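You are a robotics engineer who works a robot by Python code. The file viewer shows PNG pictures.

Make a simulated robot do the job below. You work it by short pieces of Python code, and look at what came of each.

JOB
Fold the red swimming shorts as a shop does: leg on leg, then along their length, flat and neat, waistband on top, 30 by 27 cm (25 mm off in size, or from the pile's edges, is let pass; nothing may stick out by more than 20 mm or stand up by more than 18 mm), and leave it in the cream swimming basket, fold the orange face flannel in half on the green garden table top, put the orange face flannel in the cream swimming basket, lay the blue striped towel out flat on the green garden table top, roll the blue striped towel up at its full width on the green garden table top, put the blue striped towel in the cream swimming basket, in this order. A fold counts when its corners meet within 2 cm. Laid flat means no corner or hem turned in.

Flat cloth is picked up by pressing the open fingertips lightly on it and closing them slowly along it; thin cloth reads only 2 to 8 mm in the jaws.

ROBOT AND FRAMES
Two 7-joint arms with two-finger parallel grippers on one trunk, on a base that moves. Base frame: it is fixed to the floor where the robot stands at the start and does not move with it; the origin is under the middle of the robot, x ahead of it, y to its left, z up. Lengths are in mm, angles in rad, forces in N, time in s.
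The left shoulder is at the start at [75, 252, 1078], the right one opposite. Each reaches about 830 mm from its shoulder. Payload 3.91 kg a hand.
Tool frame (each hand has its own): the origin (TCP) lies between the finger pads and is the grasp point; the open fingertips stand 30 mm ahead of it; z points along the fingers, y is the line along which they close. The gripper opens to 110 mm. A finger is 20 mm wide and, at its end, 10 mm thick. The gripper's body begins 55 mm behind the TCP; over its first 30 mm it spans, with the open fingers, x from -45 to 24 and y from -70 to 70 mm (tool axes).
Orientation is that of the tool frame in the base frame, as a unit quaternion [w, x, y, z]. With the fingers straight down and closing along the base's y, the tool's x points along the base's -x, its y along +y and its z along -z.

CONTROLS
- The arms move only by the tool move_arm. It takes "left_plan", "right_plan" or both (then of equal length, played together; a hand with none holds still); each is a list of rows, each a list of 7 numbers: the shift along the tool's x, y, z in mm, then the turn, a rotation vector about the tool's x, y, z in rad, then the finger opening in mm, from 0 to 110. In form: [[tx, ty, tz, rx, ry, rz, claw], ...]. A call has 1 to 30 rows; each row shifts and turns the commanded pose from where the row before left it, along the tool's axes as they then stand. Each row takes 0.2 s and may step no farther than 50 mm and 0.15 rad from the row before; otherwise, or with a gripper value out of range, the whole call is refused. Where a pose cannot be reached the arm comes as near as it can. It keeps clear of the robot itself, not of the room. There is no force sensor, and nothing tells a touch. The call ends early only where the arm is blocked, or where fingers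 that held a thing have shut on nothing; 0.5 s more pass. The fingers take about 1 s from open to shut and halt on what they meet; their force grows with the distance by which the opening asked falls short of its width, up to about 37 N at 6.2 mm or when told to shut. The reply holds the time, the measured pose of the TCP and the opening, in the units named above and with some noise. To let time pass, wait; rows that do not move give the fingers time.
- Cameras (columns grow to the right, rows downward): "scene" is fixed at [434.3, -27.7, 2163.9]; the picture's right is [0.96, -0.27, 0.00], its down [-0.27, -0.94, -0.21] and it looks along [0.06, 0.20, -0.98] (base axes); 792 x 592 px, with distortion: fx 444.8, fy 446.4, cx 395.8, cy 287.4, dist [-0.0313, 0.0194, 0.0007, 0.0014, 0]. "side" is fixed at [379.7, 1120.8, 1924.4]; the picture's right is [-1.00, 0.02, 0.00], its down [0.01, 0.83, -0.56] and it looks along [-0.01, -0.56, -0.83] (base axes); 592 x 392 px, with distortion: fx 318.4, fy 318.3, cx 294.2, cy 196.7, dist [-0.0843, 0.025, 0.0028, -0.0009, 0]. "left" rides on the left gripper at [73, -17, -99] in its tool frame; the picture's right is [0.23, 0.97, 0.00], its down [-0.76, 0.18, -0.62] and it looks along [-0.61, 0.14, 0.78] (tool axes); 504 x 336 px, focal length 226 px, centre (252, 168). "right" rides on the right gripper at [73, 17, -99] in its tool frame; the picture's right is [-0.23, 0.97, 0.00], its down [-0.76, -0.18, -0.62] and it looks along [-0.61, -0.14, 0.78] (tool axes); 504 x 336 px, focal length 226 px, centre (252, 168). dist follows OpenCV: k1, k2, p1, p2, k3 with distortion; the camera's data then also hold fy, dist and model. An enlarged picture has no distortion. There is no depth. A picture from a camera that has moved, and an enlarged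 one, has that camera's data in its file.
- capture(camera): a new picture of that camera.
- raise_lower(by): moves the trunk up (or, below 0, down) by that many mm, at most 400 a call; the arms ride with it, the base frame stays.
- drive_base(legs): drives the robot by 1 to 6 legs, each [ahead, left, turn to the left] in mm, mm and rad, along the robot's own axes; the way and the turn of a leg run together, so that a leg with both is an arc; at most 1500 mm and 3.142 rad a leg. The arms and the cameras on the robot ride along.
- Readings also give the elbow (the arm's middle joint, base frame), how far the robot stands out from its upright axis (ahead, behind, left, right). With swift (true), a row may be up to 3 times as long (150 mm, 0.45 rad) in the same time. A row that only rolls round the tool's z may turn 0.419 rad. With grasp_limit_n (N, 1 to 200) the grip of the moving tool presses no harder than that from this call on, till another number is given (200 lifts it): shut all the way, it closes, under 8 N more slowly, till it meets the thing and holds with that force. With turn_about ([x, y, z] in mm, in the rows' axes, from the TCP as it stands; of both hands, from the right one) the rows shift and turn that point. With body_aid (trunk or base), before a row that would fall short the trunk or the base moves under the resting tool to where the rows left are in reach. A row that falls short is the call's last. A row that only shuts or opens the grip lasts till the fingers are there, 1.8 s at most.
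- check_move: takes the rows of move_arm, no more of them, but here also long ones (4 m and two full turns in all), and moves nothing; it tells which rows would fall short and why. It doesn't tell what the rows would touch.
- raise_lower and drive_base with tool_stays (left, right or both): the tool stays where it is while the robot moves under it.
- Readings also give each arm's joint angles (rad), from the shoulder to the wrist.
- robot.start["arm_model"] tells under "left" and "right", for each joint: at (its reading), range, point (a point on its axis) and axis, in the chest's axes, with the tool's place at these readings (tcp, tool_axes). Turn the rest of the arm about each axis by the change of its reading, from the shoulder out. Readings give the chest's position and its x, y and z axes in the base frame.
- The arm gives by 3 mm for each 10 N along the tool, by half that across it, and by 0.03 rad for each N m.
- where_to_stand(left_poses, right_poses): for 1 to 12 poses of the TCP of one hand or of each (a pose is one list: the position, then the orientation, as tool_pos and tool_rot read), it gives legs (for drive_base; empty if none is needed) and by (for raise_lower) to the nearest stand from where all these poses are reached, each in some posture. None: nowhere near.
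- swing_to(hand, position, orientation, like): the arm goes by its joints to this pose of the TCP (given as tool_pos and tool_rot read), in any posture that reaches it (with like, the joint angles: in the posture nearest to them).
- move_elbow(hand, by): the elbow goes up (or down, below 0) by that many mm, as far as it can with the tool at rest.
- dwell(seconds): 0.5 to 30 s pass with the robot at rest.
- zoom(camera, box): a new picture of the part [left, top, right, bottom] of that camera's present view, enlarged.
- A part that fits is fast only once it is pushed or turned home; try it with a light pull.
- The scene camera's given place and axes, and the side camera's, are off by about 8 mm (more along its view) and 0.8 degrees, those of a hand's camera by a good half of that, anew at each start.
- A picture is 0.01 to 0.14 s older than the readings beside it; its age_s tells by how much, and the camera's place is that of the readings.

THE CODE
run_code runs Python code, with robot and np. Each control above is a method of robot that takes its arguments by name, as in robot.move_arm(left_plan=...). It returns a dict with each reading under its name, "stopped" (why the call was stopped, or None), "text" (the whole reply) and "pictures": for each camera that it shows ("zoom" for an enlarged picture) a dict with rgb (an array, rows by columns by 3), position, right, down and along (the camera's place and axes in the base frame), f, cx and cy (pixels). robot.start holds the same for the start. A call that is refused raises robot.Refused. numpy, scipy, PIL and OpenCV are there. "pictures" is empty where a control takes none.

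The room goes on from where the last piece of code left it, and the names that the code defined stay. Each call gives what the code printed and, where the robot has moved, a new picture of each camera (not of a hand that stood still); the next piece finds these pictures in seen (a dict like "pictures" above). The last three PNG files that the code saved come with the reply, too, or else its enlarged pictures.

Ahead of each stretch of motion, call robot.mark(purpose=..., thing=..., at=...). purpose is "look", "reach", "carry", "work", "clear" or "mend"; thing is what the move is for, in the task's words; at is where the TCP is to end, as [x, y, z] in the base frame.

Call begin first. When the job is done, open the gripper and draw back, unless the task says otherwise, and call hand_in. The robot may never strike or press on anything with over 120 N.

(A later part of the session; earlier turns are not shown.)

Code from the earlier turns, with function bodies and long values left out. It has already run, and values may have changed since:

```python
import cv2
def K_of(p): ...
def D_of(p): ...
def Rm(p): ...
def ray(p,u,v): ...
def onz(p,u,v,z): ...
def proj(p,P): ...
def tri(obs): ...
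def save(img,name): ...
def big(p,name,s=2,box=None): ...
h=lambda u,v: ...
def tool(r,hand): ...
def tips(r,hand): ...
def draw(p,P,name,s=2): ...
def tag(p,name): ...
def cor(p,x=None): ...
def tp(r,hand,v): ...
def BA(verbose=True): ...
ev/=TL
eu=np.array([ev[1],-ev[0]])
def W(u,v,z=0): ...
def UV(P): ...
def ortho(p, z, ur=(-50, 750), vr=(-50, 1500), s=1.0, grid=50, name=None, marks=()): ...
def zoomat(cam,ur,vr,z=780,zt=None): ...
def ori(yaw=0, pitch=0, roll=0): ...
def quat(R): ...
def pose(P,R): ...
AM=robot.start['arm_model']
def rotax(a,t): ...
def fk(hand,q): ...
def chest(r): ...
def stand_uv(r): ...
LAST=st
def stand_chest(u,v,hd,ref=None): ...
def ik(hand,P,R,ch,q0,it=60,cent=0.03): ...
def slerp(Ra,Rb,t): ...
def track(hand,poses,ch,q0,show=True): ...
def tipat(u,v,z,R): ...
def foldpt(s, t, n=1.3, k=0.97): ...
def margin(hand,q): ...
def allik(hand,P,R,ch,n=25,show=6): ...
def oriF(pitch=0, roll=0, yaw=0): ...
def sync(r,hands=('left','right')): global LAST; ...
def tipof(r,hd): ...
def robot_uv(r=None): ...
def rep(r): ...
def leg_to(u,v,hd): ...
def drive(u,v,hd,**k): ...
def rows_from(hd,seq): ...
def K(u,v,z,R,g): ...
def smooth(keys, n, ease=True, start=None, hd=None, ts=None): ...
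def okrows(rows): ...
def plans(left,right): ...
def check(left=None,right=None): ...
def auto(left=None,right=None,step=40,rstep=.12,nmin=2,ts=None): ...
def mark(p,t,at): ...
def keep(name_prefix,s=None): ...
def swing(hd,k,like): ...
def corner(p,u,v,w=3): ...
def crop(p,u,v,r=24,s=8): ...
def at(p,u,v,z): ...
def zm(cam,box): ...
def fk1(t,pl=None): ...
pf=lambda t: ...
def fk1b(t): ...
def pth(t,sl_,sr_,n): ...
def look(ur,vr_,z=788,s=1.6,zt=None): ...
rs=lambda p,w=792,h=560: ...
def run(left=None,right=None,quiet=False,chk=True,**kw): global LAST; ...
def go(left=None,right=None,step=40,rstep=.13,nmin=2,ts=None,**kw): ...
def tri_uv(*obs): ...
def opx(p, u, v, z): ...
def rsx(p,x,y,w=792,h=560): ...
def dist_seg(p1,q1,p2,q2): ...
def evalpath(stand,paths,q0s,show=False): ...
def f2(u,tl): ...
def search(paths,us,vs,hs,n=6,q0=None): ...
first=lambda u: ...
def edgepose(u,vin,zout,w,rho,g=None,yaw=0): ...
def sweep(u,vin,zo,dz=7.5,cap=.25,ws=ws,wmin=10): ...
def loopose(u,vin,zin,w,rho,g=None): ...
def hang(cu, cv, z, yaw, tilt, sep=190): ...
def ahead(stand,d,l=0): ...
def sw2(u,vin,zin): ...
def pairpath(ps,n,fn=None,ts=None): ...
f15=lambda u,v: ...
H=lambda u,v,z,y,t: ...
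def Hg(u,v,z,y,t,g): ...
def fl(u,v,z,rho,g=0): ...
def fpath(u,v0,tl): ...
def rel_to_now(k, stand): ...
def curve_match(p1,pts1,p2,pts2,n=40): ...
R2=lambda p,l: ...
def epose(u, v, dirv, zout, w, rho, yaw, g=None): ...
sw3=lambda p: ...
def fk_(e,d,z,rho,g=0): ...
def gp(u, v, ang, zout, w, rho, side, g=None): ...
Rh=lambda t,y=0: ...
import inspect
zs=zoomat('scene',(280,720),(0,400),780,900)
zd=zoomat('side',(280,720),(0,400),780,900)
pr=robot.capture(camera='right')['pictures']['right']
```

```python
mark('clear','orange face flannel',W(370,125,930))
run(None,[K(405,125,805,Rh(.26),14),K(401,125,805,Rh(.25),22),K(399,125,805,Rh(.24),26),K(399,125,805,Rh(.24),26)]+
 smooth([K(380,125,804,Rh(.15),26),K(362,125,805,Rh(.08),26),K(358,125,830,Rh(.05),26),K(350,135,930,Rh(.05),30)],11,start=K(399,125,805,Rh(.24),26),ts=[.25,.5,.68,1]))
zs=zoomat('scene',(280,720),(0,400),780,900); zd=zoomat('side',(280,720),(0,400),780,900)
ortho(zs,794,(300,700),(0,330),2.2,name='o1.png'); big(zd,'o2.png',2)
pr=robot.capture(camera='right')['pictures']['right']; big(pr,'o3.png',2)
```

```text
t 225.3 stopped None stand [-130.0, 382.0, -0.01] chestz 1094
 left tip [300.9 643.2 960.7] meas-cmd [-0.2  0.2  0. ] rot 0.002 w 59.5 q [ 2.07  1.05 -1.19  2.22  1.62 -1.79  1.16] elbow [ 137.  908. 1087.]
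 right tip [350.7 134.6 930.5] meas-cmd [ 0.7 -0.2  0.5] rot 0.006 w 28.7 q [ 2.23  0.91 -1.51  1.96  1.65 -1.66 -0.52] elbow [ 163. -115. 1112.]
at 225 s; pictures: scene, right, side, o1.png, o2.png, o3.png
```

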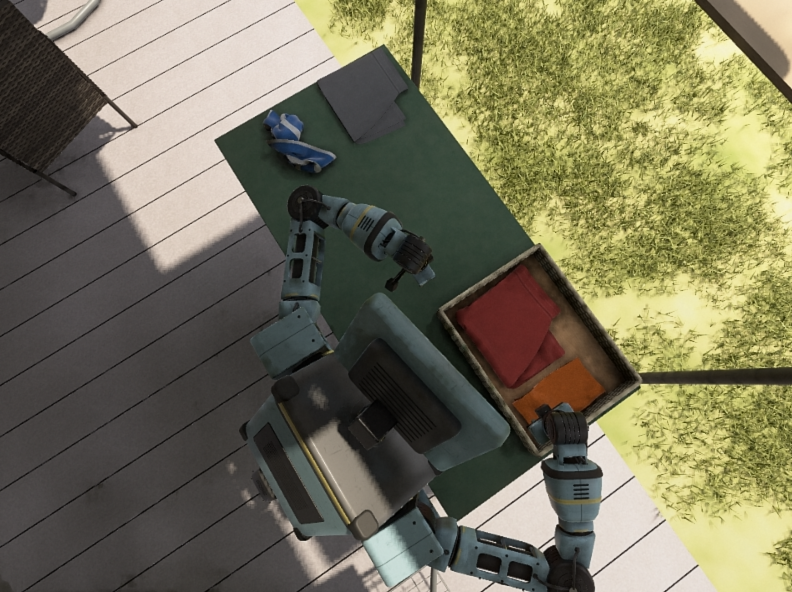

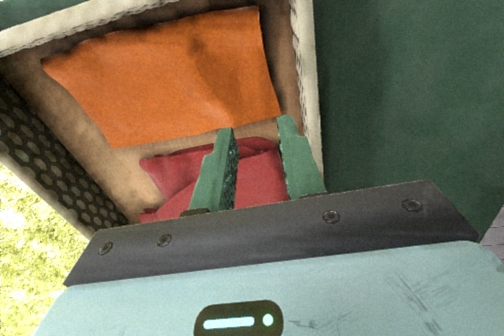

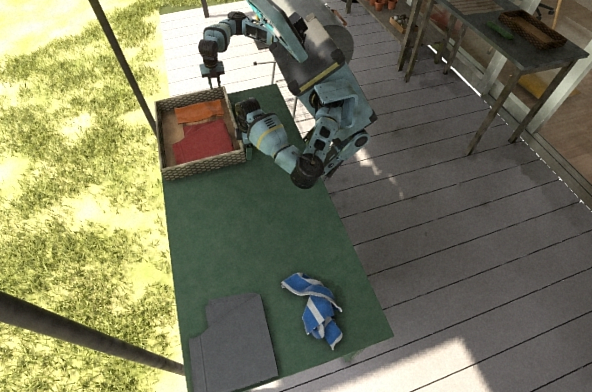

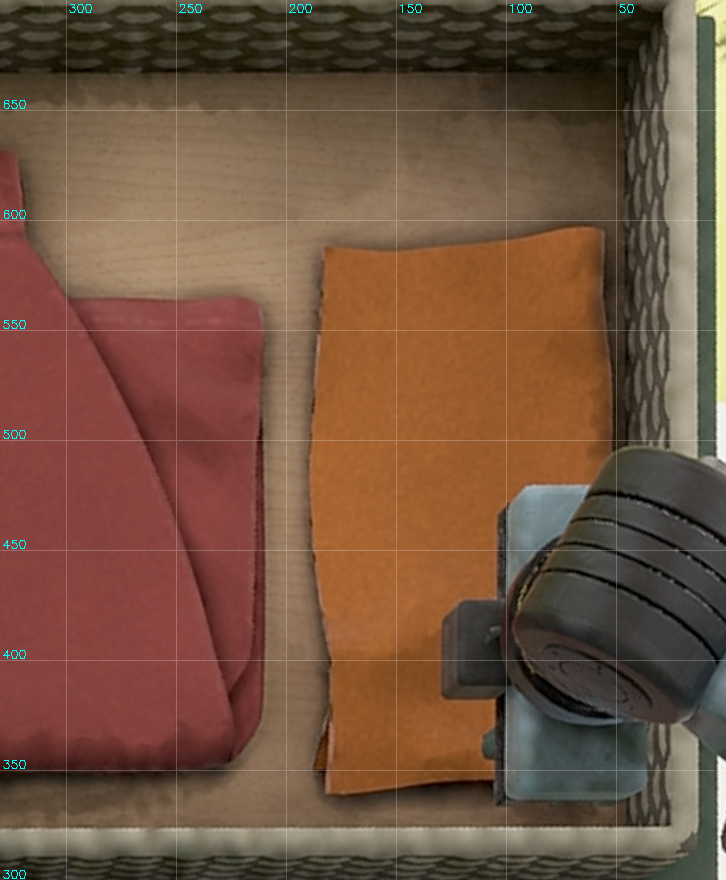

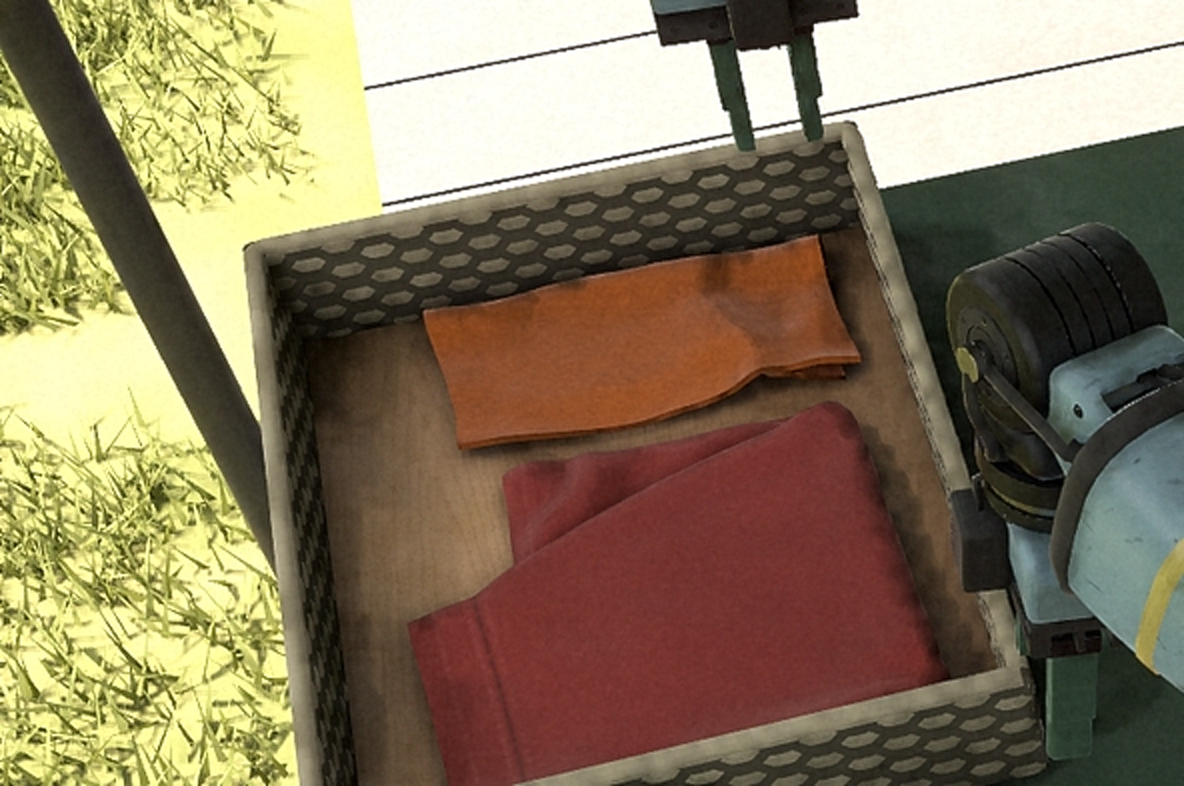

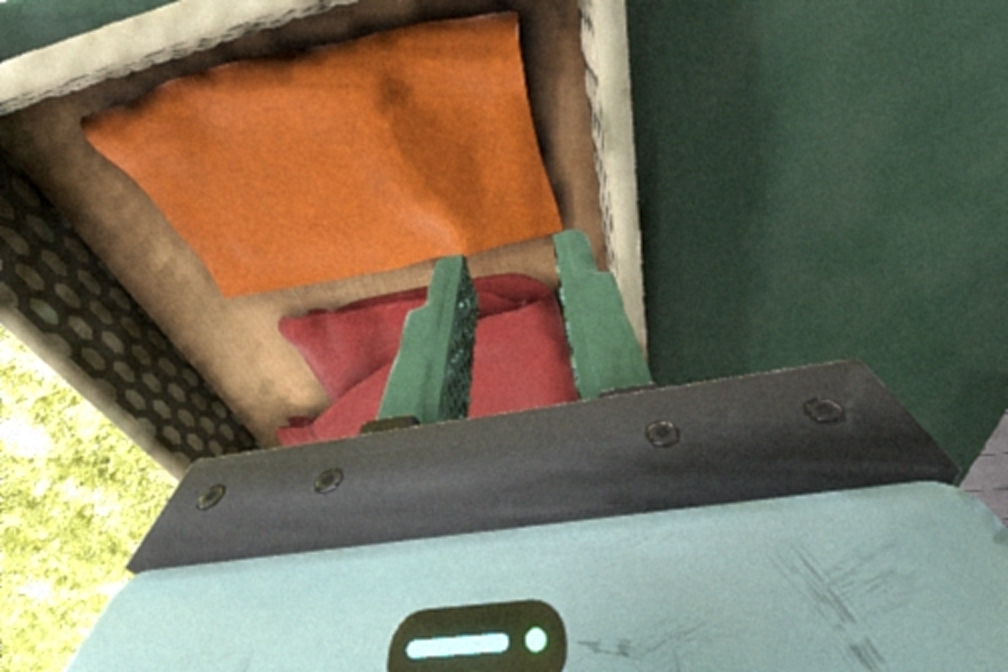

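```python
zf=zoomat('side',(320,460),(100,240),785,810);zf2=zoomat('scene',(320,460),(100,240),785,810)
big(zf,'o1.png',1.5)
ts_=zoomat('scene',(110,360),(1110,1470),780,840); td_=zoomat('side',(110,360),(1110,1470),780,840)
big(ts_,'o2.png',1.6); big(td_,'o3.png',2)
print(ts_['rgb'].shape,td_['rgb'].shape)
```

```text
(588, 792, 3) (393, 592, 3)
at 225 s; pictures: o1.png, o2.png, o3.png
```

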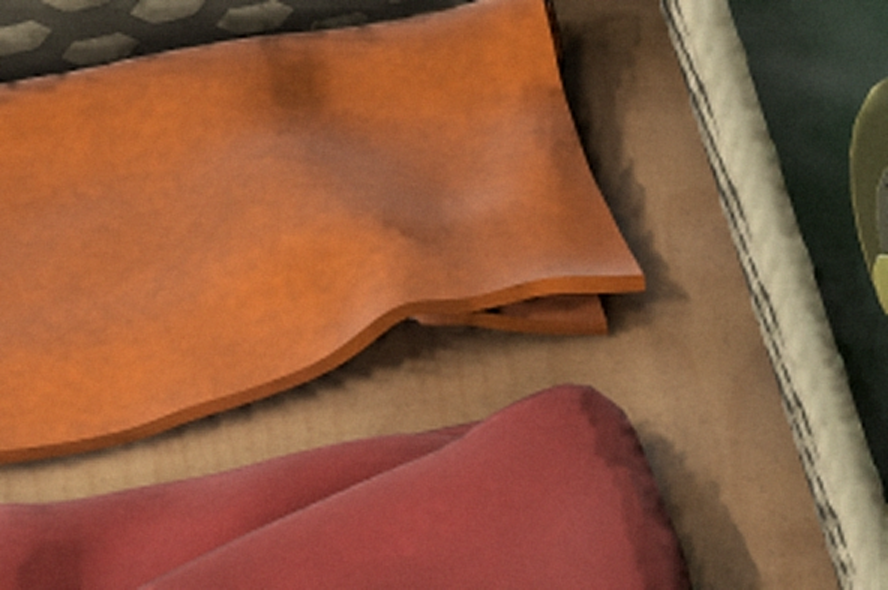

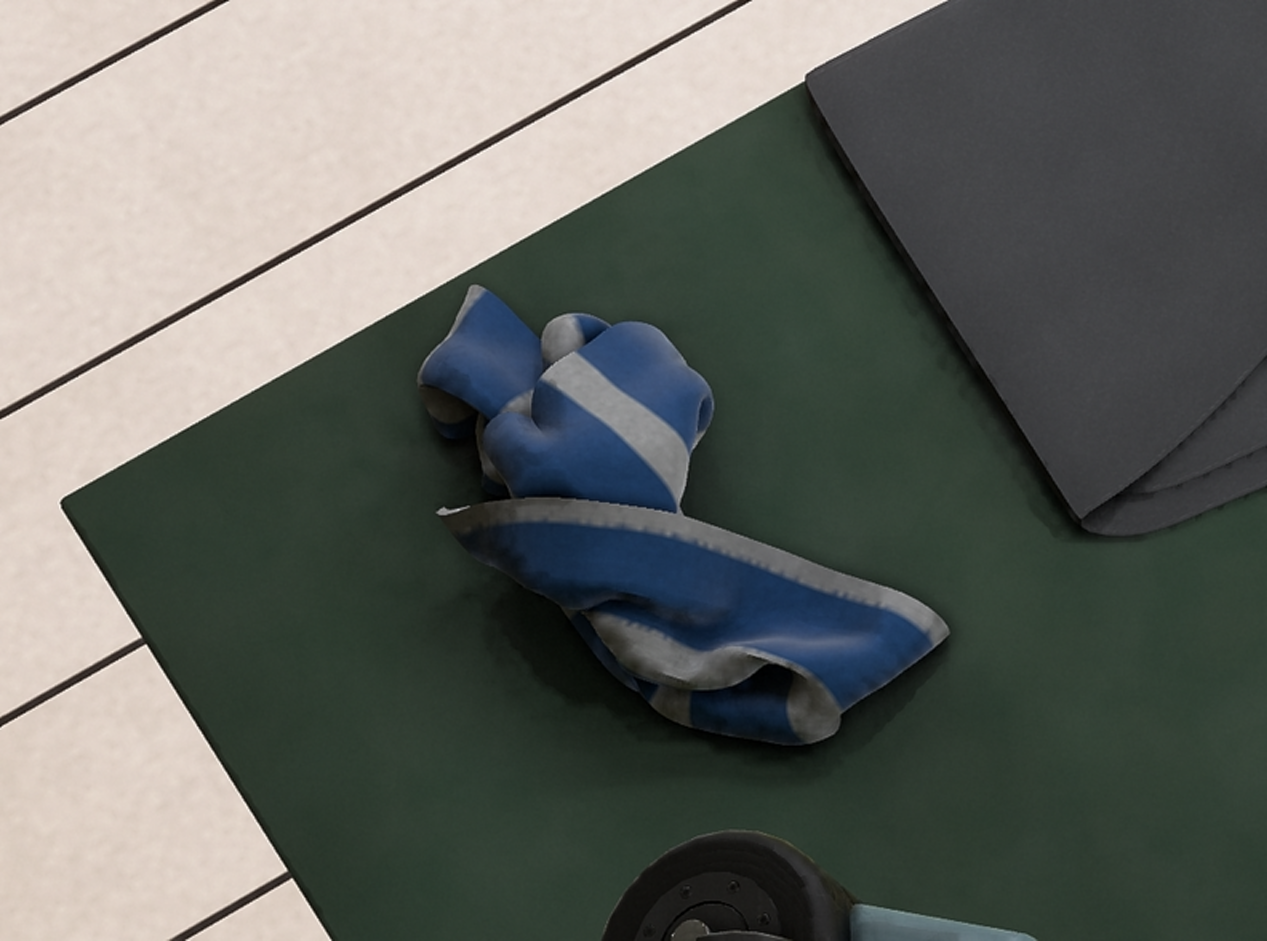

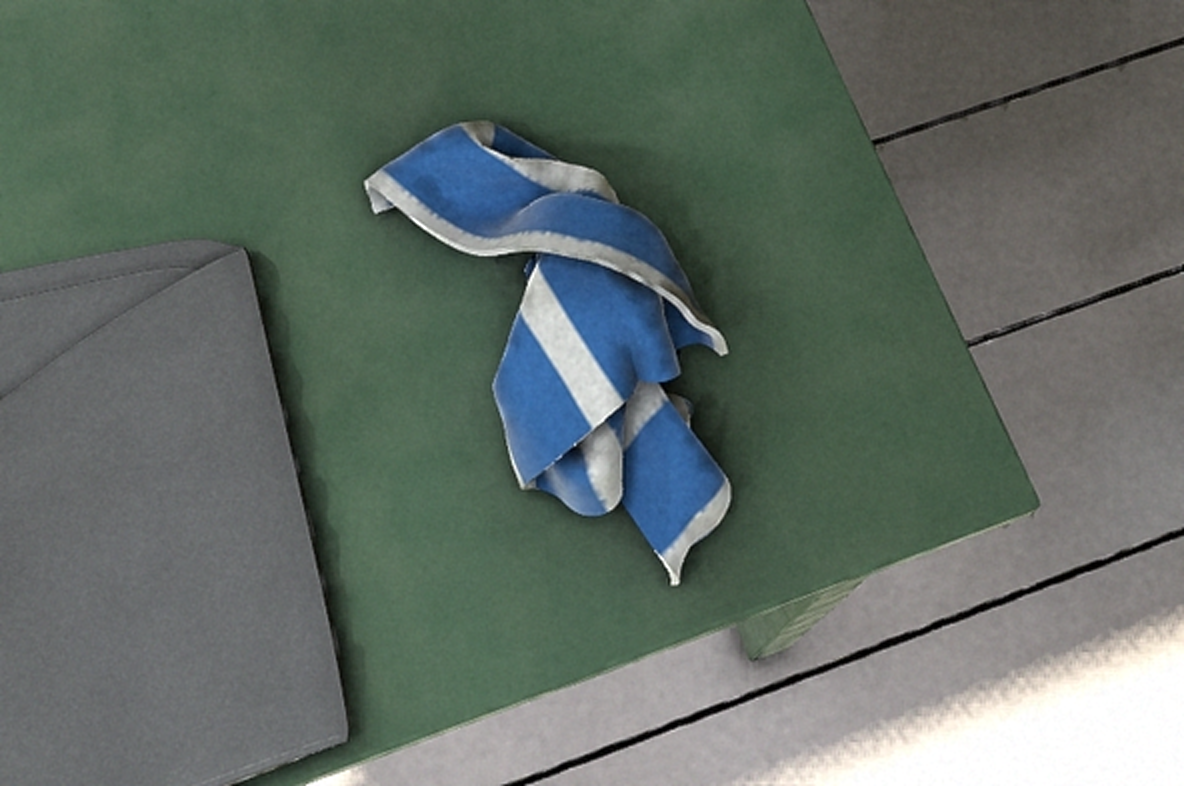

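```python
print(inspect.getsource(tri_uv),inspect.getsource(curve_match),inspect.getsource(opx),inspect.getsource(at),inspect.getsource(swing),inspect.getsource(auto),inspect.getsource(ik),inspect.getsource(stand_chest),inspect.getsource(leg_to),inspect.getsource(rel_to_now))
P1=lambda x,y:(ts_,x/1.6,y/1.6);P2=lambda x,y:(td_,x/2,y/2)
print('A',tri_uv(P1(948,630),P2(365,182)))
print('B',tri_uv(P1(437,512),P2(727,352)))
print('C',tri_uv(P1(475,286),P2(675,584)))
ortho(ts_,800,(100,380),(1100,1470),3,name='o1.png');ortho(td_,800,(100,380),(1100,1470),3,name='o2.png')
```

```text
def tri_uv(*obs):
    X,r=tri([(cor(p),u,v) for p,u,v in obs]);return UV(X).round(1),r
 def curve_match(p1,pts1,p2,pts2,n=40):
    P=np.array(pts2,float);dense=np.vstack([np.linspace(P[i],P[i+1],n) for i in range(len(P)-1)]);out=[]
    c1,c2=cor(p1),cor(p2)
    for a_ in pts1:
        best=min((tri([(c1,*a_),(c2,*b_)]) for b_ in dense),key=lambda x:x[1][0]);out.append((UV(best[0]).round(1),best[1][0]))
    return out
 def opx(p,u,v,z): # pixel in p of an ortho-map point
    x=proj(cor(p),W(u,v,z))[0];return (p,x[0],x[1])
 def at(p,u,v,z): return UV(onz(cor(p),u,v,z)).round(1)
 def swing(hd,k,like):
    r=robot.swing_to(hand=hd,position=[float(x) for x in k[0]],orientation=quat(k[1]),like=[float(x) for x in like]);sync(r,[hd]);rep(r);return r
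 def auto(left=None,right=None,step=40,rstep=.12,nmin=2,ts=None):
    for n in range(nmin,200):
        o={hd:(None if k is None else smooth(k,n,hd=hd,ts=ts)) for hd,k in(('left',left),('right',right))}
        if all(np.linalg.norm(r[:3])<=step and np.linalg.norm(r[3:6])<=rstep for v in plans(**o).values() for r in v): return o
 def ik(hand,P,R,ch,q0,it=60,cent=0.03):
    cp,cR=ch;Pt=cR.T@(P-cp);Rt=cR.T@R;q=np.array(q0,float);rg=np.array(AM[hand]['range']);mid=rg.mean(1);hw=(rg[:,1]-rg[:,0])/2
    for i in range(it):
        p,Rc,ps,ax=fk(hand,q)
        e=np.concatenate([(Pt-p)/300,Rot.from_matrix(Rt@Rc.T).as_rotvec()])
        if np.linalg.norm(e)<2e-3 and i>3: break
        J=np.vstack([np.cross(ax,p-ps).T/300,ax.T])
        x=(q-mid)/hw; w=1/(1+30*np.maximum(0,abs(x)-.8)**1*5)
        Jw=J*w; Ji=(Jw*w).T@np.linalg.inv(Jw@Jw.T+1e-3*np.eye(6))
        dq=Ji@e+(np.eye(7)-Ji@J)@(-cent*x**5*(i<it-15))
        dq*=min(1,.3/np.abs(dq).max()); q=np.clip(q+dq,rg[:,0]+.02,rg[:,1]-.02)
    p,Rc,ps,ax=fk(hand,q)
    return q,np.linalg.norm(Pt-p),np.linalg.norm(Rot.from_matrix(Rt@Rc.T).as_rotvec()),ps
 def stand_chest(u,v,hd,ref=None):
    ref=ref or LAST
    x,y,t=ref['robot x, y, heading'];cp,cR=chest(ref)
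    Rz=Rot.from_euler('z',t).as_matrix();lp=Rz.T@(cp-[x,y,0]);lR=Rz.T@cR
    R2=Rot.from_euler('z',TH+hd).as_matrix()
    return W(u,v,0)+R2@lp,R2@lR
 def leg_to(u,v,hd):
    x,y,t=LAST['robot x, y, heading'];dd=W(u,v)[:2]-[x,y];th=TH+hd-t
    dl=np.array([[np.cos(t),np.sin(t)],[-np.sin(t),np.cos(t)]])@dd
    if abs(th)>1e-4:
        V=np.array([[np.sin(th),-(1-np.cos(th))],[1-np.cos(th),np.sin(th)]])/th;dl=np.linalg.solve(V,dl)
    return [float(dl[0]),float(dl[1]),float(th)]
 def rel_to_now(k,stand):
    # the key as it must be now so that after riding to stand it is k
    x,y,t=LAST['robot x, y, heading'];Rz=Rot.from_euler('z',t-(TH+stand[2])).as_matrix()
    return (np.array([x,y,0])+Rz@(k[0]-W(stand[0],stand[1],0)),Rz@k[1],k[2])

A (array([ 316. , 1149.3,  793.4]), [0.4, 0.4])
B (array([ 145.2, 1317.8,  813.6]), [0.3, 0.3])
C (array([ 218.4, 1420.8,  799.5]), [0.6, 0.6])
at 225 s; pictures: o1.png, o2.png
```

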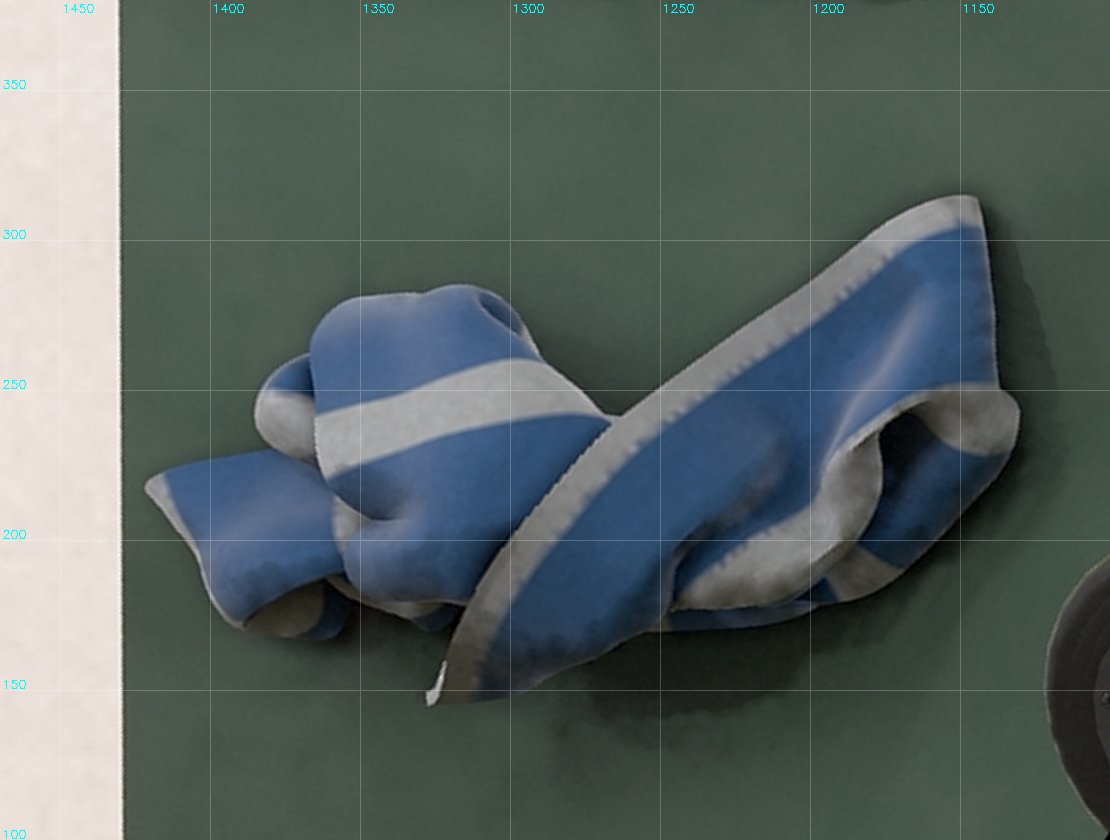

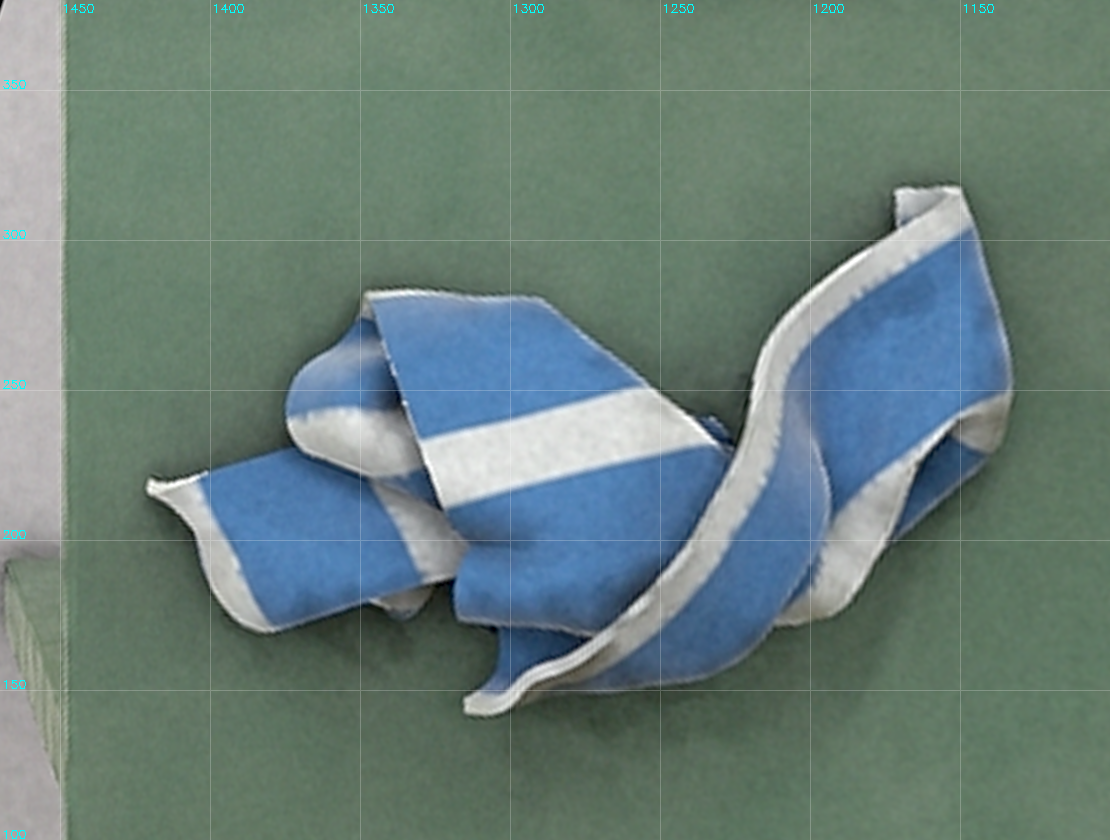

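```python
def mosaic(ims,name,sc=1):
    hh=max(i.shape[0] for i in ims)
    o=np.hstack([np.pad(i,((0,hh-i.shape[0]),(0,6),(0,0))) for i in ims])
    o=cv2.resize(o,None,fx=sc,fy=sc,interpolation=cv2.INTER_CUBIC)
    save(np.clip((o/255.)**.75*255,0,255).astype(np.uint8),name)
def crop(p,u,v,z,r=45,n=560):
    x=proj(cor(p),W(u,v,z))[0];x2=proj(cor(p),W(u+r,v,z))[0];q=np.linalg.norm(x2-x)
    M=np.array([[n/2/q,0,n/2-x[0]*n/2/q],[0,n/2/q,n/2-x[1]*n/2/q]])
    return cv2.warpAffine(p['rgb'],M,(n,n),flags=cv2.INTER_CUBIC)
t2s=zoomat('scene',(130,330),(1140,1440),790,830); t2d=zoomat('side',(130,330),(1140,1440),790,830)
mosaic([crop(t2s,300,1165,795,55),crop(t2d,300,1165,795,55)],'o1.png')
mosaic([crop(t2s,160,1305,820,55),crop(t2d,160,1305,820,55)],'o2.png')
hs=[(948,630),(930,607),(900,589),(850,572),(800,556),(750,537),(700,518),(650,507),(600,500),(550,498),(500,501),(460,508),(437,512)]
hd_=[(365,182),(385,200),(415,221),(450,245),(480,255),(510,254),(540,252),(575,259),(610,269),(640,282),(670,302),(690,322),(712,338),(718,352),(727,353)]
cm=curve_match(ts_,[(x/1.6,y/1.6) for x,y in hs],td_,[(x/2,y/2) for x,y in hd_])
L=0
for i,(p,e_) in enumerate(cm):
    if i: L+=np.linalg.norm(p-cm[i-1][0])
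    print(p,e_,round(L))
```

```text
[ 315.7 1150.   792.4] 0.0 0
[ 313.  1158.8  802.8] 0.1 14
[ 305.4 1172.3  806.3] 0.1 30
[ 290.4 1192.1  806.5] 0.0 55
[ 274.9 1210.5  808.5] 0.0 79
[ 258.9 1223.9  820.9] 0.1 103
[ 242.4 1233.9  838.5] 0.1 129
[ 224.9 1244.3  849. ] 0.1 152
[ 207.2 1256.9  853.3] 0.0 174
[ 189.  1270.9  851.7] 0.1 197
[ 170.2 1289.5  840.2] 0.0 226
[ 154.3 1307.5  823.3] 0.0 255
[ 145.3 1318.2  812.9] 0.4 273
at 225 s; pictures: o1.png, o2.png
```

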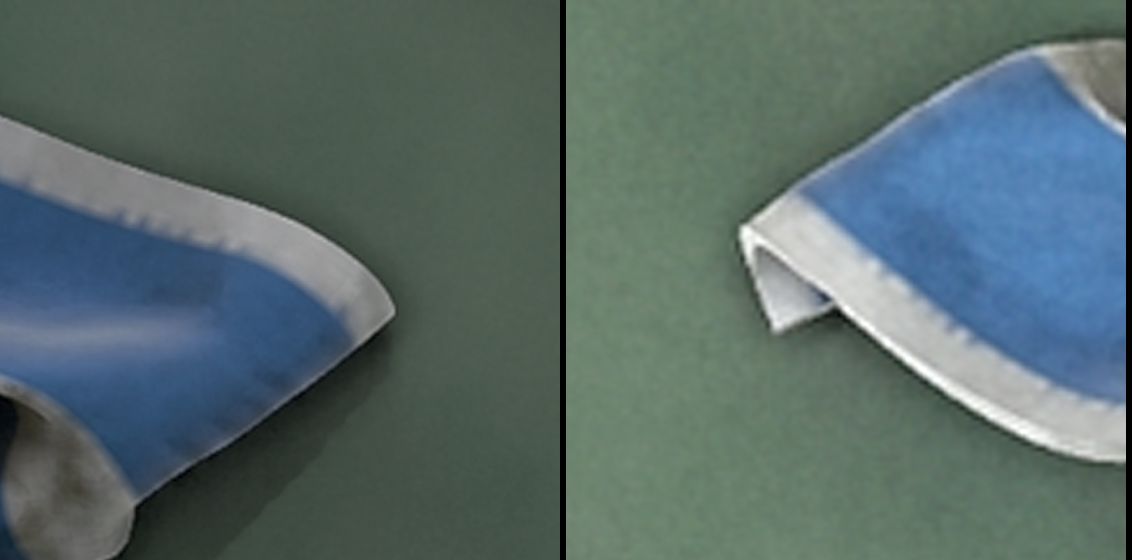

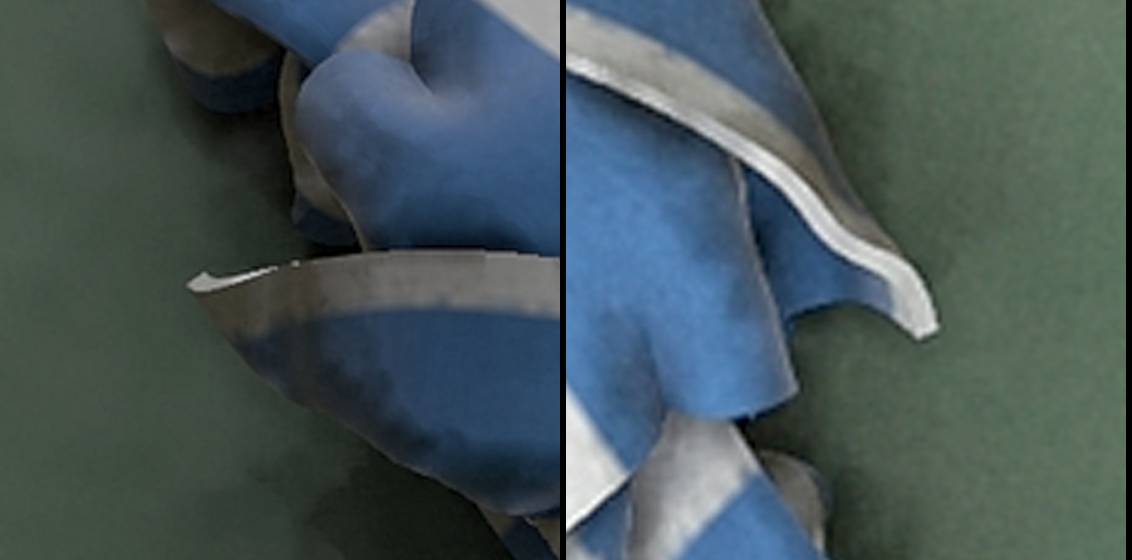

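```python
def cpx(p,u,v,z,r,x,y,n=560):
    x0=proj(cor(p),W(u,v,z))[0];x2=proj(cor(p),W(u+r,v,z))[0];q=np.linalg.norm(x2-x0)
    return (p,x0[0]+(x-n/2)*q/(n/2),x0[1]+(y-n/2)*q/(n/2))
Bs=lambda x,y:cpx(t2s,160,1305,820,55,x,y);Bd=lambda x,y:cpx(t2d,160,1305,820,55,x-566,y)
As=lambda x,y:cpx(t2s,300,1165,795,55,x,y);Ad=lambda x,y:cpx(t2d,300,1165,795,55,x-566,y)
print('B tip',tri_uv(Bs(192,286),Bd(928,334)))
print('B side white/blue',tri_uv(Bs(237,343),Bd(888,312)))
print(curve_match(t2s,[Bs(*p)[1:] for p in [(260,370),(290,397),(330,418)]],t2d,[Bd(*p)[1:] for p in [(888,312),(865,302),(840,302),(810,312),(790,325)]]))
print('boundary near B',curve_match(t2s,[Bs(*p)[1:] for p in [(400,311),(450,310),(500,312),(555,318)]],t2d,[Bd(*p)[1:] for p in [(570,18),(640,48),(700,90),(760,128),(810,178),(850,220),(890,248)]]))
print('A boundary',curve_match(t2s,[As(*p)[1:] for p in [(350,345),(320,305),(280,272),(230,253),(150,231),(50,198)]],t2d,[Ad(*p)[1:] for p in [(795,188),(850,240),(920,300),(990,355),(1060,392),(1120,405)]]))
print('A flap on table',at(*Ad(777,331),780),at(*Ad(835,305),780))
print('lump corner',tri_uv(P1(486,430),P2(678,372)))
# stripe period
print('stripe',tri_uv(P1(577,352),P2(592,427)),tri_uv(P1(551,380),P2(625,403)))
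print('C stripe',at(*P2(664,553),792),at(*P2(624,450),795))
```

```text
B tip (array([ 146.2, 1318.1,  812.2]), [1.0, 1.0])
B side white/blue (array([ 148.9, 1309.7,  800.7]), [1.8, 1.8])
[(array([ 148.8, 1307.8,  792.8]), 0.3), (array([ 151. , 1303.7,  786.3]), 0.0), (array([ 155.8, 1300.1,  778.8]), 0.0)]
boundary near B [(array([ 174.8, 1271.5,  843.1]), 0.1), (array([ 182.6, 1263.4,  847.8]), 0.1), (array([ 190.1, 1256. ,  850.7]), 0.0), (array([ 198.2, 1248.9,  851.1]), 0.0)]
A boundary [(array([ 304. , 1145.1,  796.4]), 0.0), (array([ 302.3, 1151.5,  803.8]), 0.0), (array([ 298.8, 1159.6,  807.5]), 0.0), (array([ 293. , 1168.9,  806.3]), 0.0), (array([ 283. , 1183.1,  803. ]), 0.0), (array([ 270.3, 1198.9,  804.1]), 0.1)]
A flap on table [ 315.2 1165.8  780. ] [ 302.6 1164.3  780. ]
lump corner (array([ 182. , 1324.3,  840. ]), [0.6, 0.6])
stripe (array([ 237.6, 1336.9,  838.5]), [0.1, 0.1]) (array([ 218. , 1330.4,  840.4]), [2.2, 2.2])
C stripe [ 216.7 1403.6  792. ] [ 219.1 1346.4  795. ]
at 225 s; pictures: none, as the robot has not moved
```

```python
Lh=lambda t,y=0,p=0:ori(-np.pi/2+y,p,t)
def uvdir(x): return np.array([x[:2]@eu[:2],x[:2]@ev[:2],x[2]])
def Kp(p,R,g): return K(p[0],p[1],p[2],R,g)
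def hang2(cu,cv,z,ph,t,sep=208,g=0):
    dv_=np.array([-np.sin(ph),np.cos(ph)])*sep/2
    return K(cu+dv_[0],cv+dv_[1],z,Lh(t,ph),g),K(cu-dv_[0],cv-dv_[1],z,Rh(t,ph),g)
RB=Lh(-.35,.58,.5);RA=Rh(-.75,.5)
fB=uvdir(RB[:,2]);cB=uvdir(RB[:,1]);cB*=np.sign(cB[0])
fA=uvdir(RA[:,2]);cA=uvdir(RA[:,1]);cA*=np.sign(cA[2])
print(fB.round(2),cB.round(2),fA.round(2),cA.round(2))
HB=np.array([157,1304,826+5.5]);HA=np.array([301,1179,806+5.5])
tB=HB+27*fB
tA=np.array([*(HA[:2]-31*np.array([np.cos(.5),np.sin(.5)])),798+5.5])
print(tB,tA)
Q0={hd:np.array(LAST[hd+'_joint angles']) for hd in('left','right')}
print({hd:np.round(AM[hd]['range'],2).tolist() for hd in AM if hd in('left','right')})
lift=[hang2(230,1225,950,.55,0),hang2(280,1170,1130,.4,.7),hang2(330,1100,1320,.2,1.2)]
paths={'left':[Kp(tB-80*fB,RB,34),Kp(tB,RB,34)]+[x[0] for x in lift],'right':[Kp(tA-80*fA,RA,34),Kp(tA,RA,34)]+[x[1] for x in lift]}
res=search(paths,[-280,-230,-180],[1000,1070,1140,1210],[0,.2,.4,.6],n=10)
```

```text
[-0.04 -0.56 -0.82] [ 0.88  0.38 -0.3 ] [-0.6  -0.33 -0.73] [-0.64 -0.35  0.68]
[ 155.91963417 1288.75512733  809.24181798] [ 273.79494058 1164.1378083   803.5       ]
{'left': [[-1.15, 2.97], [-0.4, 2.57], [-2.57, 2.57], [0.03, 2.51], [-2.86, 2.86], [-2.01, 2.01], [-3.0, 3.0]], 'right': [[-1.15, 2.97], [-0.4, 2.57], [-2.57, 2.57], [0.03, 2.51], [-2.86, 2.86], [-2.01, 2.01], [-3.0, 3.0]]}
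([0.11, 0.4, 208.0, 0.0], (-180, 1070, 0.4))
([0.05, 0.5, 208.0, 0.0], (-230, 1070, 0.6))
([0.08, 0.5, 208.0, 0.0], (-230, 1140, 0.4))
([0.04, 0.5, 208.0, 0.0], (-230, 1140, 0.6))
([0.04, 0.5, 208.0, 0.0], (-230, 1210, 0.4))
([0.05, 0.5, 208.0, 0.0], (-180, 1140, 0.2))
([0.13, 0.5, 208.0, 0.0], (-180, 1140, 0.4))
([0.15, 0.5, 208.0, 0.0], (-180, 1210, 0.2))
([0.09, 0.6, 208.0, 0.0], (-180, 1210, 0.4))
([0.02, 9.6, 208.0, 6.0], (-280, 1070, 0.6))
at 225 s; pictures: none, as the robot has not moved
```

```python
for s in [(-180,1140,.4),(-180,1210,.2),(-150,1150,.3)]:
    print(s,evalpath(s,paths,Q0,show=True))
print({k:v for k,v in LAST.items() if 'stand' in k or 'chest' in k})
```

```text
left [ 160. 1351.  900.] [ 1.5   0.56 -0.92  2.04  1.63 -1.6  -0.16] err 0 m 0.41 elb [316. 408.  -4.] wr [355. 155. 169.]
left [ 157. 1306.  834.] [ 1.42  0.5  -1.07  2.03  1.47 -1.47 -0.15] err 0 m 0.49 elb [323. 388. -32.] wr [371. 115. 102.]
left [ 176. 1314.  980.] [ 2.32  0.32 -1.52  1.95  1.8  -1.6   0.22] err 0 m 0.41 elb [256. 327. 224.] wr [254.  19. 241.]
left [ 222. 1258. 1153.] [ 2.7   0.09 -1.41  1.86  1.51 -1.74  0.18] err 0 m 0.26 elb [158. 254. 304.] wr [101. -50. 299.]
left [ 282. 1196. 1331.] [ 2.72 -0.12 -1.13  1.49  0.94 -1.77 -0.29] err 0 m 0.24 elb [142. 184. 303.] wr [ 32. -95. 376.]
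right [ 340. 1200.  884.] [ 2.3   0.24 -2.17  1.12  2.43 -1.8  -0.98] err 0 m 0.21 elb [ 276. -309.  207.] wr [ 531. -137.  236.]
right [ 292. 1174.  825.] [ 2.2   0.38 -2.09  1.39  2.29 -1.65 -0.83] err 0 m 0.36 elb [ 287. -350.  174.] wr [ 515. -143.  158.]
right [ 284. 1136.  980.] [ 2.58  0.79 -1.85  2.1   1.89 -1.47 -0.47] err 0 m 0.39 elb [ 162. -468.  211.] wr [ 280. -187.  257.]
right [ 303. 1067. 1153.] [ 2.63  1.09 -1.3   2.33  1.59 -1.71 -0.34] err 0 m 0.19 elb [ 100. -534.  161.] wr [ 101. -258.  299.]
right [ 323.  993. 1331.] [ 2.77  1.09 -1.06  2.15  1.28 -1.88 -0.54] err 0 m 0.13 elb [  69. -536.  170.] wr [  -4. -299.  354.]
(-180, 1140, 0.4) (np.float64(0.13), np.float64(0.5), 208, 0)
left [ 160. 1351.  900.] [ 1.36  0.6  -0.81  2.25  1.51 -1.59  0.11] err 0 m 0.26 elb [305. 421. -40.] wr [309. 172. 141.]
left [ 157. 1306.  834.] [ 1.29  0.53 -0.99  2.2   1.3  -1.47  0.1 ] err 0 m 0.31 elb [312. 399. -68.] wr [332. 128.  78.]
left [ 176. 1314.  980.] [ 2.31  0.34 -1.49  2.05  1.8  -1.62  0.5 ] err 0 m 0.39 elb [258. 336. 219.] wr [232.  29. 228.]
left [ 222. 1258. 1153.] [ 2.77  0.07 -1.45  1.85  1.6  -1.81  0.36] err 0 m 0.19 elb [137. 246. 313.] wr [ 92. -59. 293.]
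left [ 282. 1196. 1331.] [ 2.81 -0.12 -1.23  1.45  1.   -1.86 -0.17] err 0 m 0.15 elb [116. 183. 312.] wr [  31. -107.  375.]
right [ 340. 1200.  884.] [ 2.31  0.08 -2.23  1.01  2.43 -1.85 -1.14] err 0 m 0.16 elb [ 280. -255.  210.] wr [531. -78. 236.]
right [ 292. 1174.  825.] [ 2.21  0.24 -2.14  1.3   2.28 -1.7  -0.98] err 0 m 0.31 elb [ 294. -305.  184.] wr [517. -94. 159.]
right [ 284. 1136.  980.] [ 2.58  0.71 -1.86  2.03  1.9  -1.44 -0.67] err 0 m 0.38 elb [ 170. -448.  225.] wr [ 293. -167.  264.]
right [ 303. 1067. 1153.] [ 2.54  1.07 -1.26  2.24  1.58 -1.6  -0.56] err 0 m 0.27 elb [ 118. -529.  159.] wr [ 127. -263.  314.]
right [ 323.  993. 1331.] [ 2.62  1.07 -0.97  2.06  1.28 -1.69 -0.69] err 0 m 0.32 elb [  95. -533.  165.] wr [  31. -315.  375.]
(-180, 1210, 0.2) (np.float64(0.15), np.float64(0.5), 208, 0)
left [ 160. 1351.  900.] [ 1.35  0.69 -0.78  2.25  1.61 -1.6  -0.03] err 0 m 0.26 elb [289. 447. -38.] wr [312. 198. 144.]
left [ 157. 1306.  834.] [ 1.27  0.62 -0.96  2.23  1.4  -1.48 -0.03] err 0 m 0.28 elb [298. 425. -67.] wr [332. 156.  79.]
left [ 176. 1314.  980.] [ 2.32  0.44 -1.49  2.15  1.82 -1.61  0.4 ] err 0 m 0.37 elb [249. 365. 215.] wr [224.  58. 223.]
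left [ 222. 1258. 1153.] [ 2.76  0.17 -1.4   2.    1.61 -1.8   0.33] err 0 m 0.21 elb [140. 280. 311.] wr [ 77. -21. 284.]
left [ 282. 1196. 1331.] [ 2.8  -0.02 -1.18  1.62  1.06 -1.85 -0.16] err 0 m 0.16 elb [119. 218. 317.] wr [ 12. -68. 363.]
right [ 340. 1200.  884.] [ 2.3   0.14 -2.15  1.15  2.44 -1.78 -0.95] err 0 m 0.22 elb [ 279. -275.  210.] wr [513. -74. 225.]
right [ 292. 1174.  825.] [ 2.2   0.27 -2.08  1.41  2.3  -1.63 -0.81] err 0 m 0.38 elb [ 294. -315.  180.] wr [497. -85. 147.]
right [ 284. 1136.  980.] [ 2.57  0.68 -1.81  2.12  1.9  -1.44 -0.45] err 0 m 0.40 elb [ 176. -438.  229.] wr [ 267. -144.  249.]
right [ 303. 1067. 1153.] [ 2.62  0.99 -1.26  2.34  1.62 -1.69 -0.31] err 0 m 0.17 elb [ 115. -515.  183.] wr [  94. -228.  295.]
right [ 323.  993. 1331.] [ 2.76  1.02 -1.03  2.16  1.32 -1.85 -0.5 ] err 0 m 0.15 elb [  78. -522.  188.] wr [  -6. -275.  352.]
(-150, 1150, 0.3) (np.float64(0.15), np.float64(0.5), 208, 0)
{'stands out': [540.0, 310.0, 600.0, 560.0], 'chest position': [297.6, -113.4, 1093.8], 'chest axes': [[0.8198, 0.2529, -0.5137], [-0.2948, 0.9556, 0.0], [0.4909, 0.1514, 0.858]]}
at 225 s; pictures: none, as the robot has not moved
```

```python
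def pl(k): return [float(x) for x in k[0]]+quat(k[1])
print(robot.start['chest position'],robot.start['chest axes'],UV(np.array(LAST['chest position'])))
for z,u,t in((1320,450,1.2),(1320,450,.6),(1500,400,1.0),(1700,350,1.2),(1900,300,1.4)):
    l_,r_=hang2(u,382,z,0,t)
    print(z,u,t,robot.where_to_stand(left_poses=[pl(l_)],right_poses=[pl(r_)])['text'][:300])
print(robot.start['text'][:2500])
```

```text
[57.2, -0.1, 1088.3] [[0.8547, 0.0, -0.519], [0.0, 1.0, 0.0], [0.519, 0.0, 0.8547]] [ -76.46007011  383.28800573 1093.8       ]
1320 450 1.2 legs: []
by: 0.0
1320 450 0.6 legs: [[75.0, 0.0, 0.0]]
by: 100.0
1500 400 1.0 legs: []
by: 100.0
1700 350 1.2 legs: None
by: None
1900 300 1.4 legs: None
by: None
t: 0.0
left_tool_pos: [277.6, 393.7, 1142.6]
left_tool_rot: [0.005, -0.003, 1.0, -0.001]
left_gripper_width: 109.9
left_joint angles: [1.068, 2.243, 0.019, 2.162, 2.4, -1.684, 0.473]
left_elbow: [-2.9, 512.1, 1273.0]
right_tool_pos: [294.2, 12.3, 1123.3]
right_tool_rot: [-0.003, -0.003, 1.0, 0.002]
right_gripper_width: 109.9
right_joint angles: [2.616, 0.176, -1.258, 1.92, -0.96, 1.733, -1.271]
right_elbow: [361.9, -282.1, 1245.0]
trunk travel left (down, up): [-342.0, 173.0]
robot x, y, heading: [1.7, 3.2, -0.001]
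stands out: [440.0, 310.0, 590.0, 350.0]
chest position: [57.2, -0.1, 1088.3]
chest axes: [[0.8547, 0.0, -0.519], [0.0, 1.0, 0.0], [0.519, 0.0, 0.8547]]
at 225 s; pictures: scene, side
```

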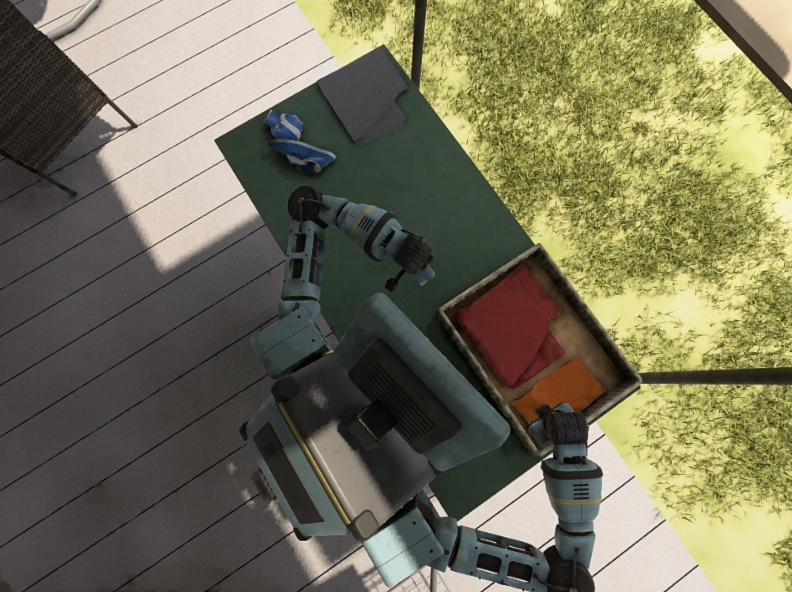

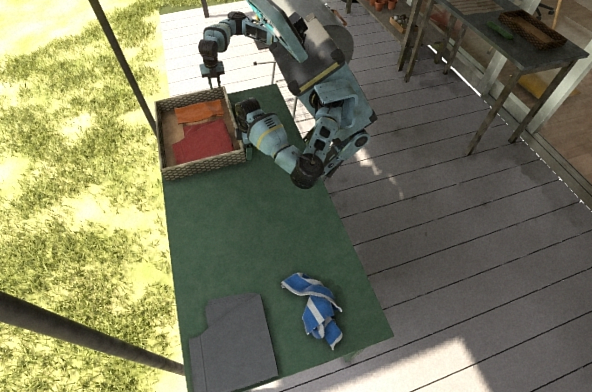

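```python
lift=[hang2(225,1225,900,.6,-.2),hang2(260,1190,1040,.45,.4),hang2(330,1110,1190,.25,.85),hang2(420,1010,1310,.1,1.1)]
paths={'left':[Kp(tB-80*fB,RB,34),Kp(tB,RB,34)]+[x[0] for x in lift],'right':[Kp(tA-80*fA,RA,34),Kp(tA,RA,34)]+[x[1] for x in lift]}
res=search(paths,[-220,-190,-160],[1040,1090,1140,1190],[0,.15,.3],n=8)
print(evalpath(res[0][1],paths,Q0,show=True))
```

```text
([0.03, 0.5, 208.0, 1.0], (-190, 1140, 0.3))
([0.04, 0.5, 208.0, 1.0], (-190, 1190, 0.15))
([0.12, 0.5, 208.0, 0.0], (-160, 1090, 0.3))
([0.08, 0.5, 208.0, 0.0], (-160, 1140, 0.3))
([0.07, 0.6, 208.0, 0.0], (-160, 1140, 0.15))
([0.08, 0.6, 208.0, 0.0], (-160, 1190, 0.15))
([0.02, 3.0, 208.0, 0.0], (-160, 1190, 0))
([0.02, 3.9, 208.0, 14.0], (-190, 1090, 0.3))
left [ 160. 1351.  900.] [ 1.42  0.65 -0.82  2.1   1.62 -1.6  -0.12] err 0 m 0.40 elb [298. 437. -22.] wr [348. 196. 165.]
left [ 157. 1306.  834.] [ 1.34  0.59 -0.97  2.09  1.45 -1.48 -0.12] err 0 m 0.43 elb [307. 417. -49.] wr [367. 153. 100.]
left [ 171. 1314.  929.] [ 2.13  0.46 -1.49  1.96  1.81 -1.6   0.24] err 0 m 0.41 elb [284. 372. 167.] wr [314.  68. 214.]
left [ 204. 1279. 1068.] [ 2.6   0.27 -1.53  1.97  1.68 -1.65  0.28] err 0 m 0.36 elb [189. 311. 282.] wr [173.   2. 277.]
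left [ 282. 1205. 1210.] [ 2.69  0.02 -1.37  1.62  1.31 -1.74 -0.06] err 0 m 0.27 elb [159. 229. 303.] wr [112. -73. 348.]
left [ 383. 1111. 1324.] [ 2.78 -0.38 -1.28  0.83  1.06 -1.45 -0.53] err 0 m 0.03 elb [117. 103. 283.] wr [ 111. -166.  435.]
right [ 340. 1200.  884.] [ 2.26  0.03 -2.23  0.85  2.48 -1.89 -1.12] err 0 m 0.12 elb [ 289. -237.  198.] wr [548. -77. 246.]
right [ 292. 1174.  825.] [ 2.19  0.19 -2.13  1.19  2.34 -1.71 -0.94] err 0 m 0.30 elb [ 299. -289.  180.] wr [533. -87. 168.]
right [ 289. 1143.  929.] [ 2.48  0.54 -1.95  1.82  2.   -1.46 -0.71] err 0 m 0.49 elb [ 213. -398.  230.] wr [ 367. -131.  245.]
right [ 295. 1091. 1068.] [ 2.55  0.89 -1.53  2.19  1.66 -1.56 -0.4 ] err 0 m 0.32 elb [ 148. -491.  195.] wr [ 199. -204.  293.]
right [ 334. 1004. 1210.] [ 2.64  1.08 -1.25  2.17  1.44 -1.71 -0.48] err 0 m 0.29 elb [ 100. -532.  164.] wr [ 102. -280.  342.]
right [ 404.  904. 1324.] [ 2.63  1.11 -1.09  1.85  1.18 -1.71 -0.82] err 0 m 0.30 elb [  92. -539.  156.] wr [  76. -370.  413.]
(np.float64(0.03), np.float64(0.5), 208, 1)
at 225 s; pictures: none, as the robot has not moved
```

```python
zb=zm('side',[200,0,440,200]);ortho(zb,150,(-700,300),(-100,900),.9,grid=100,name='o1.png')
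zb2=zm('scene',[200,330,520,590]);ortho(zb2,150,(-700,300),(-100,900),.9,grid=100,name='o2.png')
big(zb,'o3.png',2)
```

```text
at 225 s; pictures: o1.png, o2.png, o3.png
```

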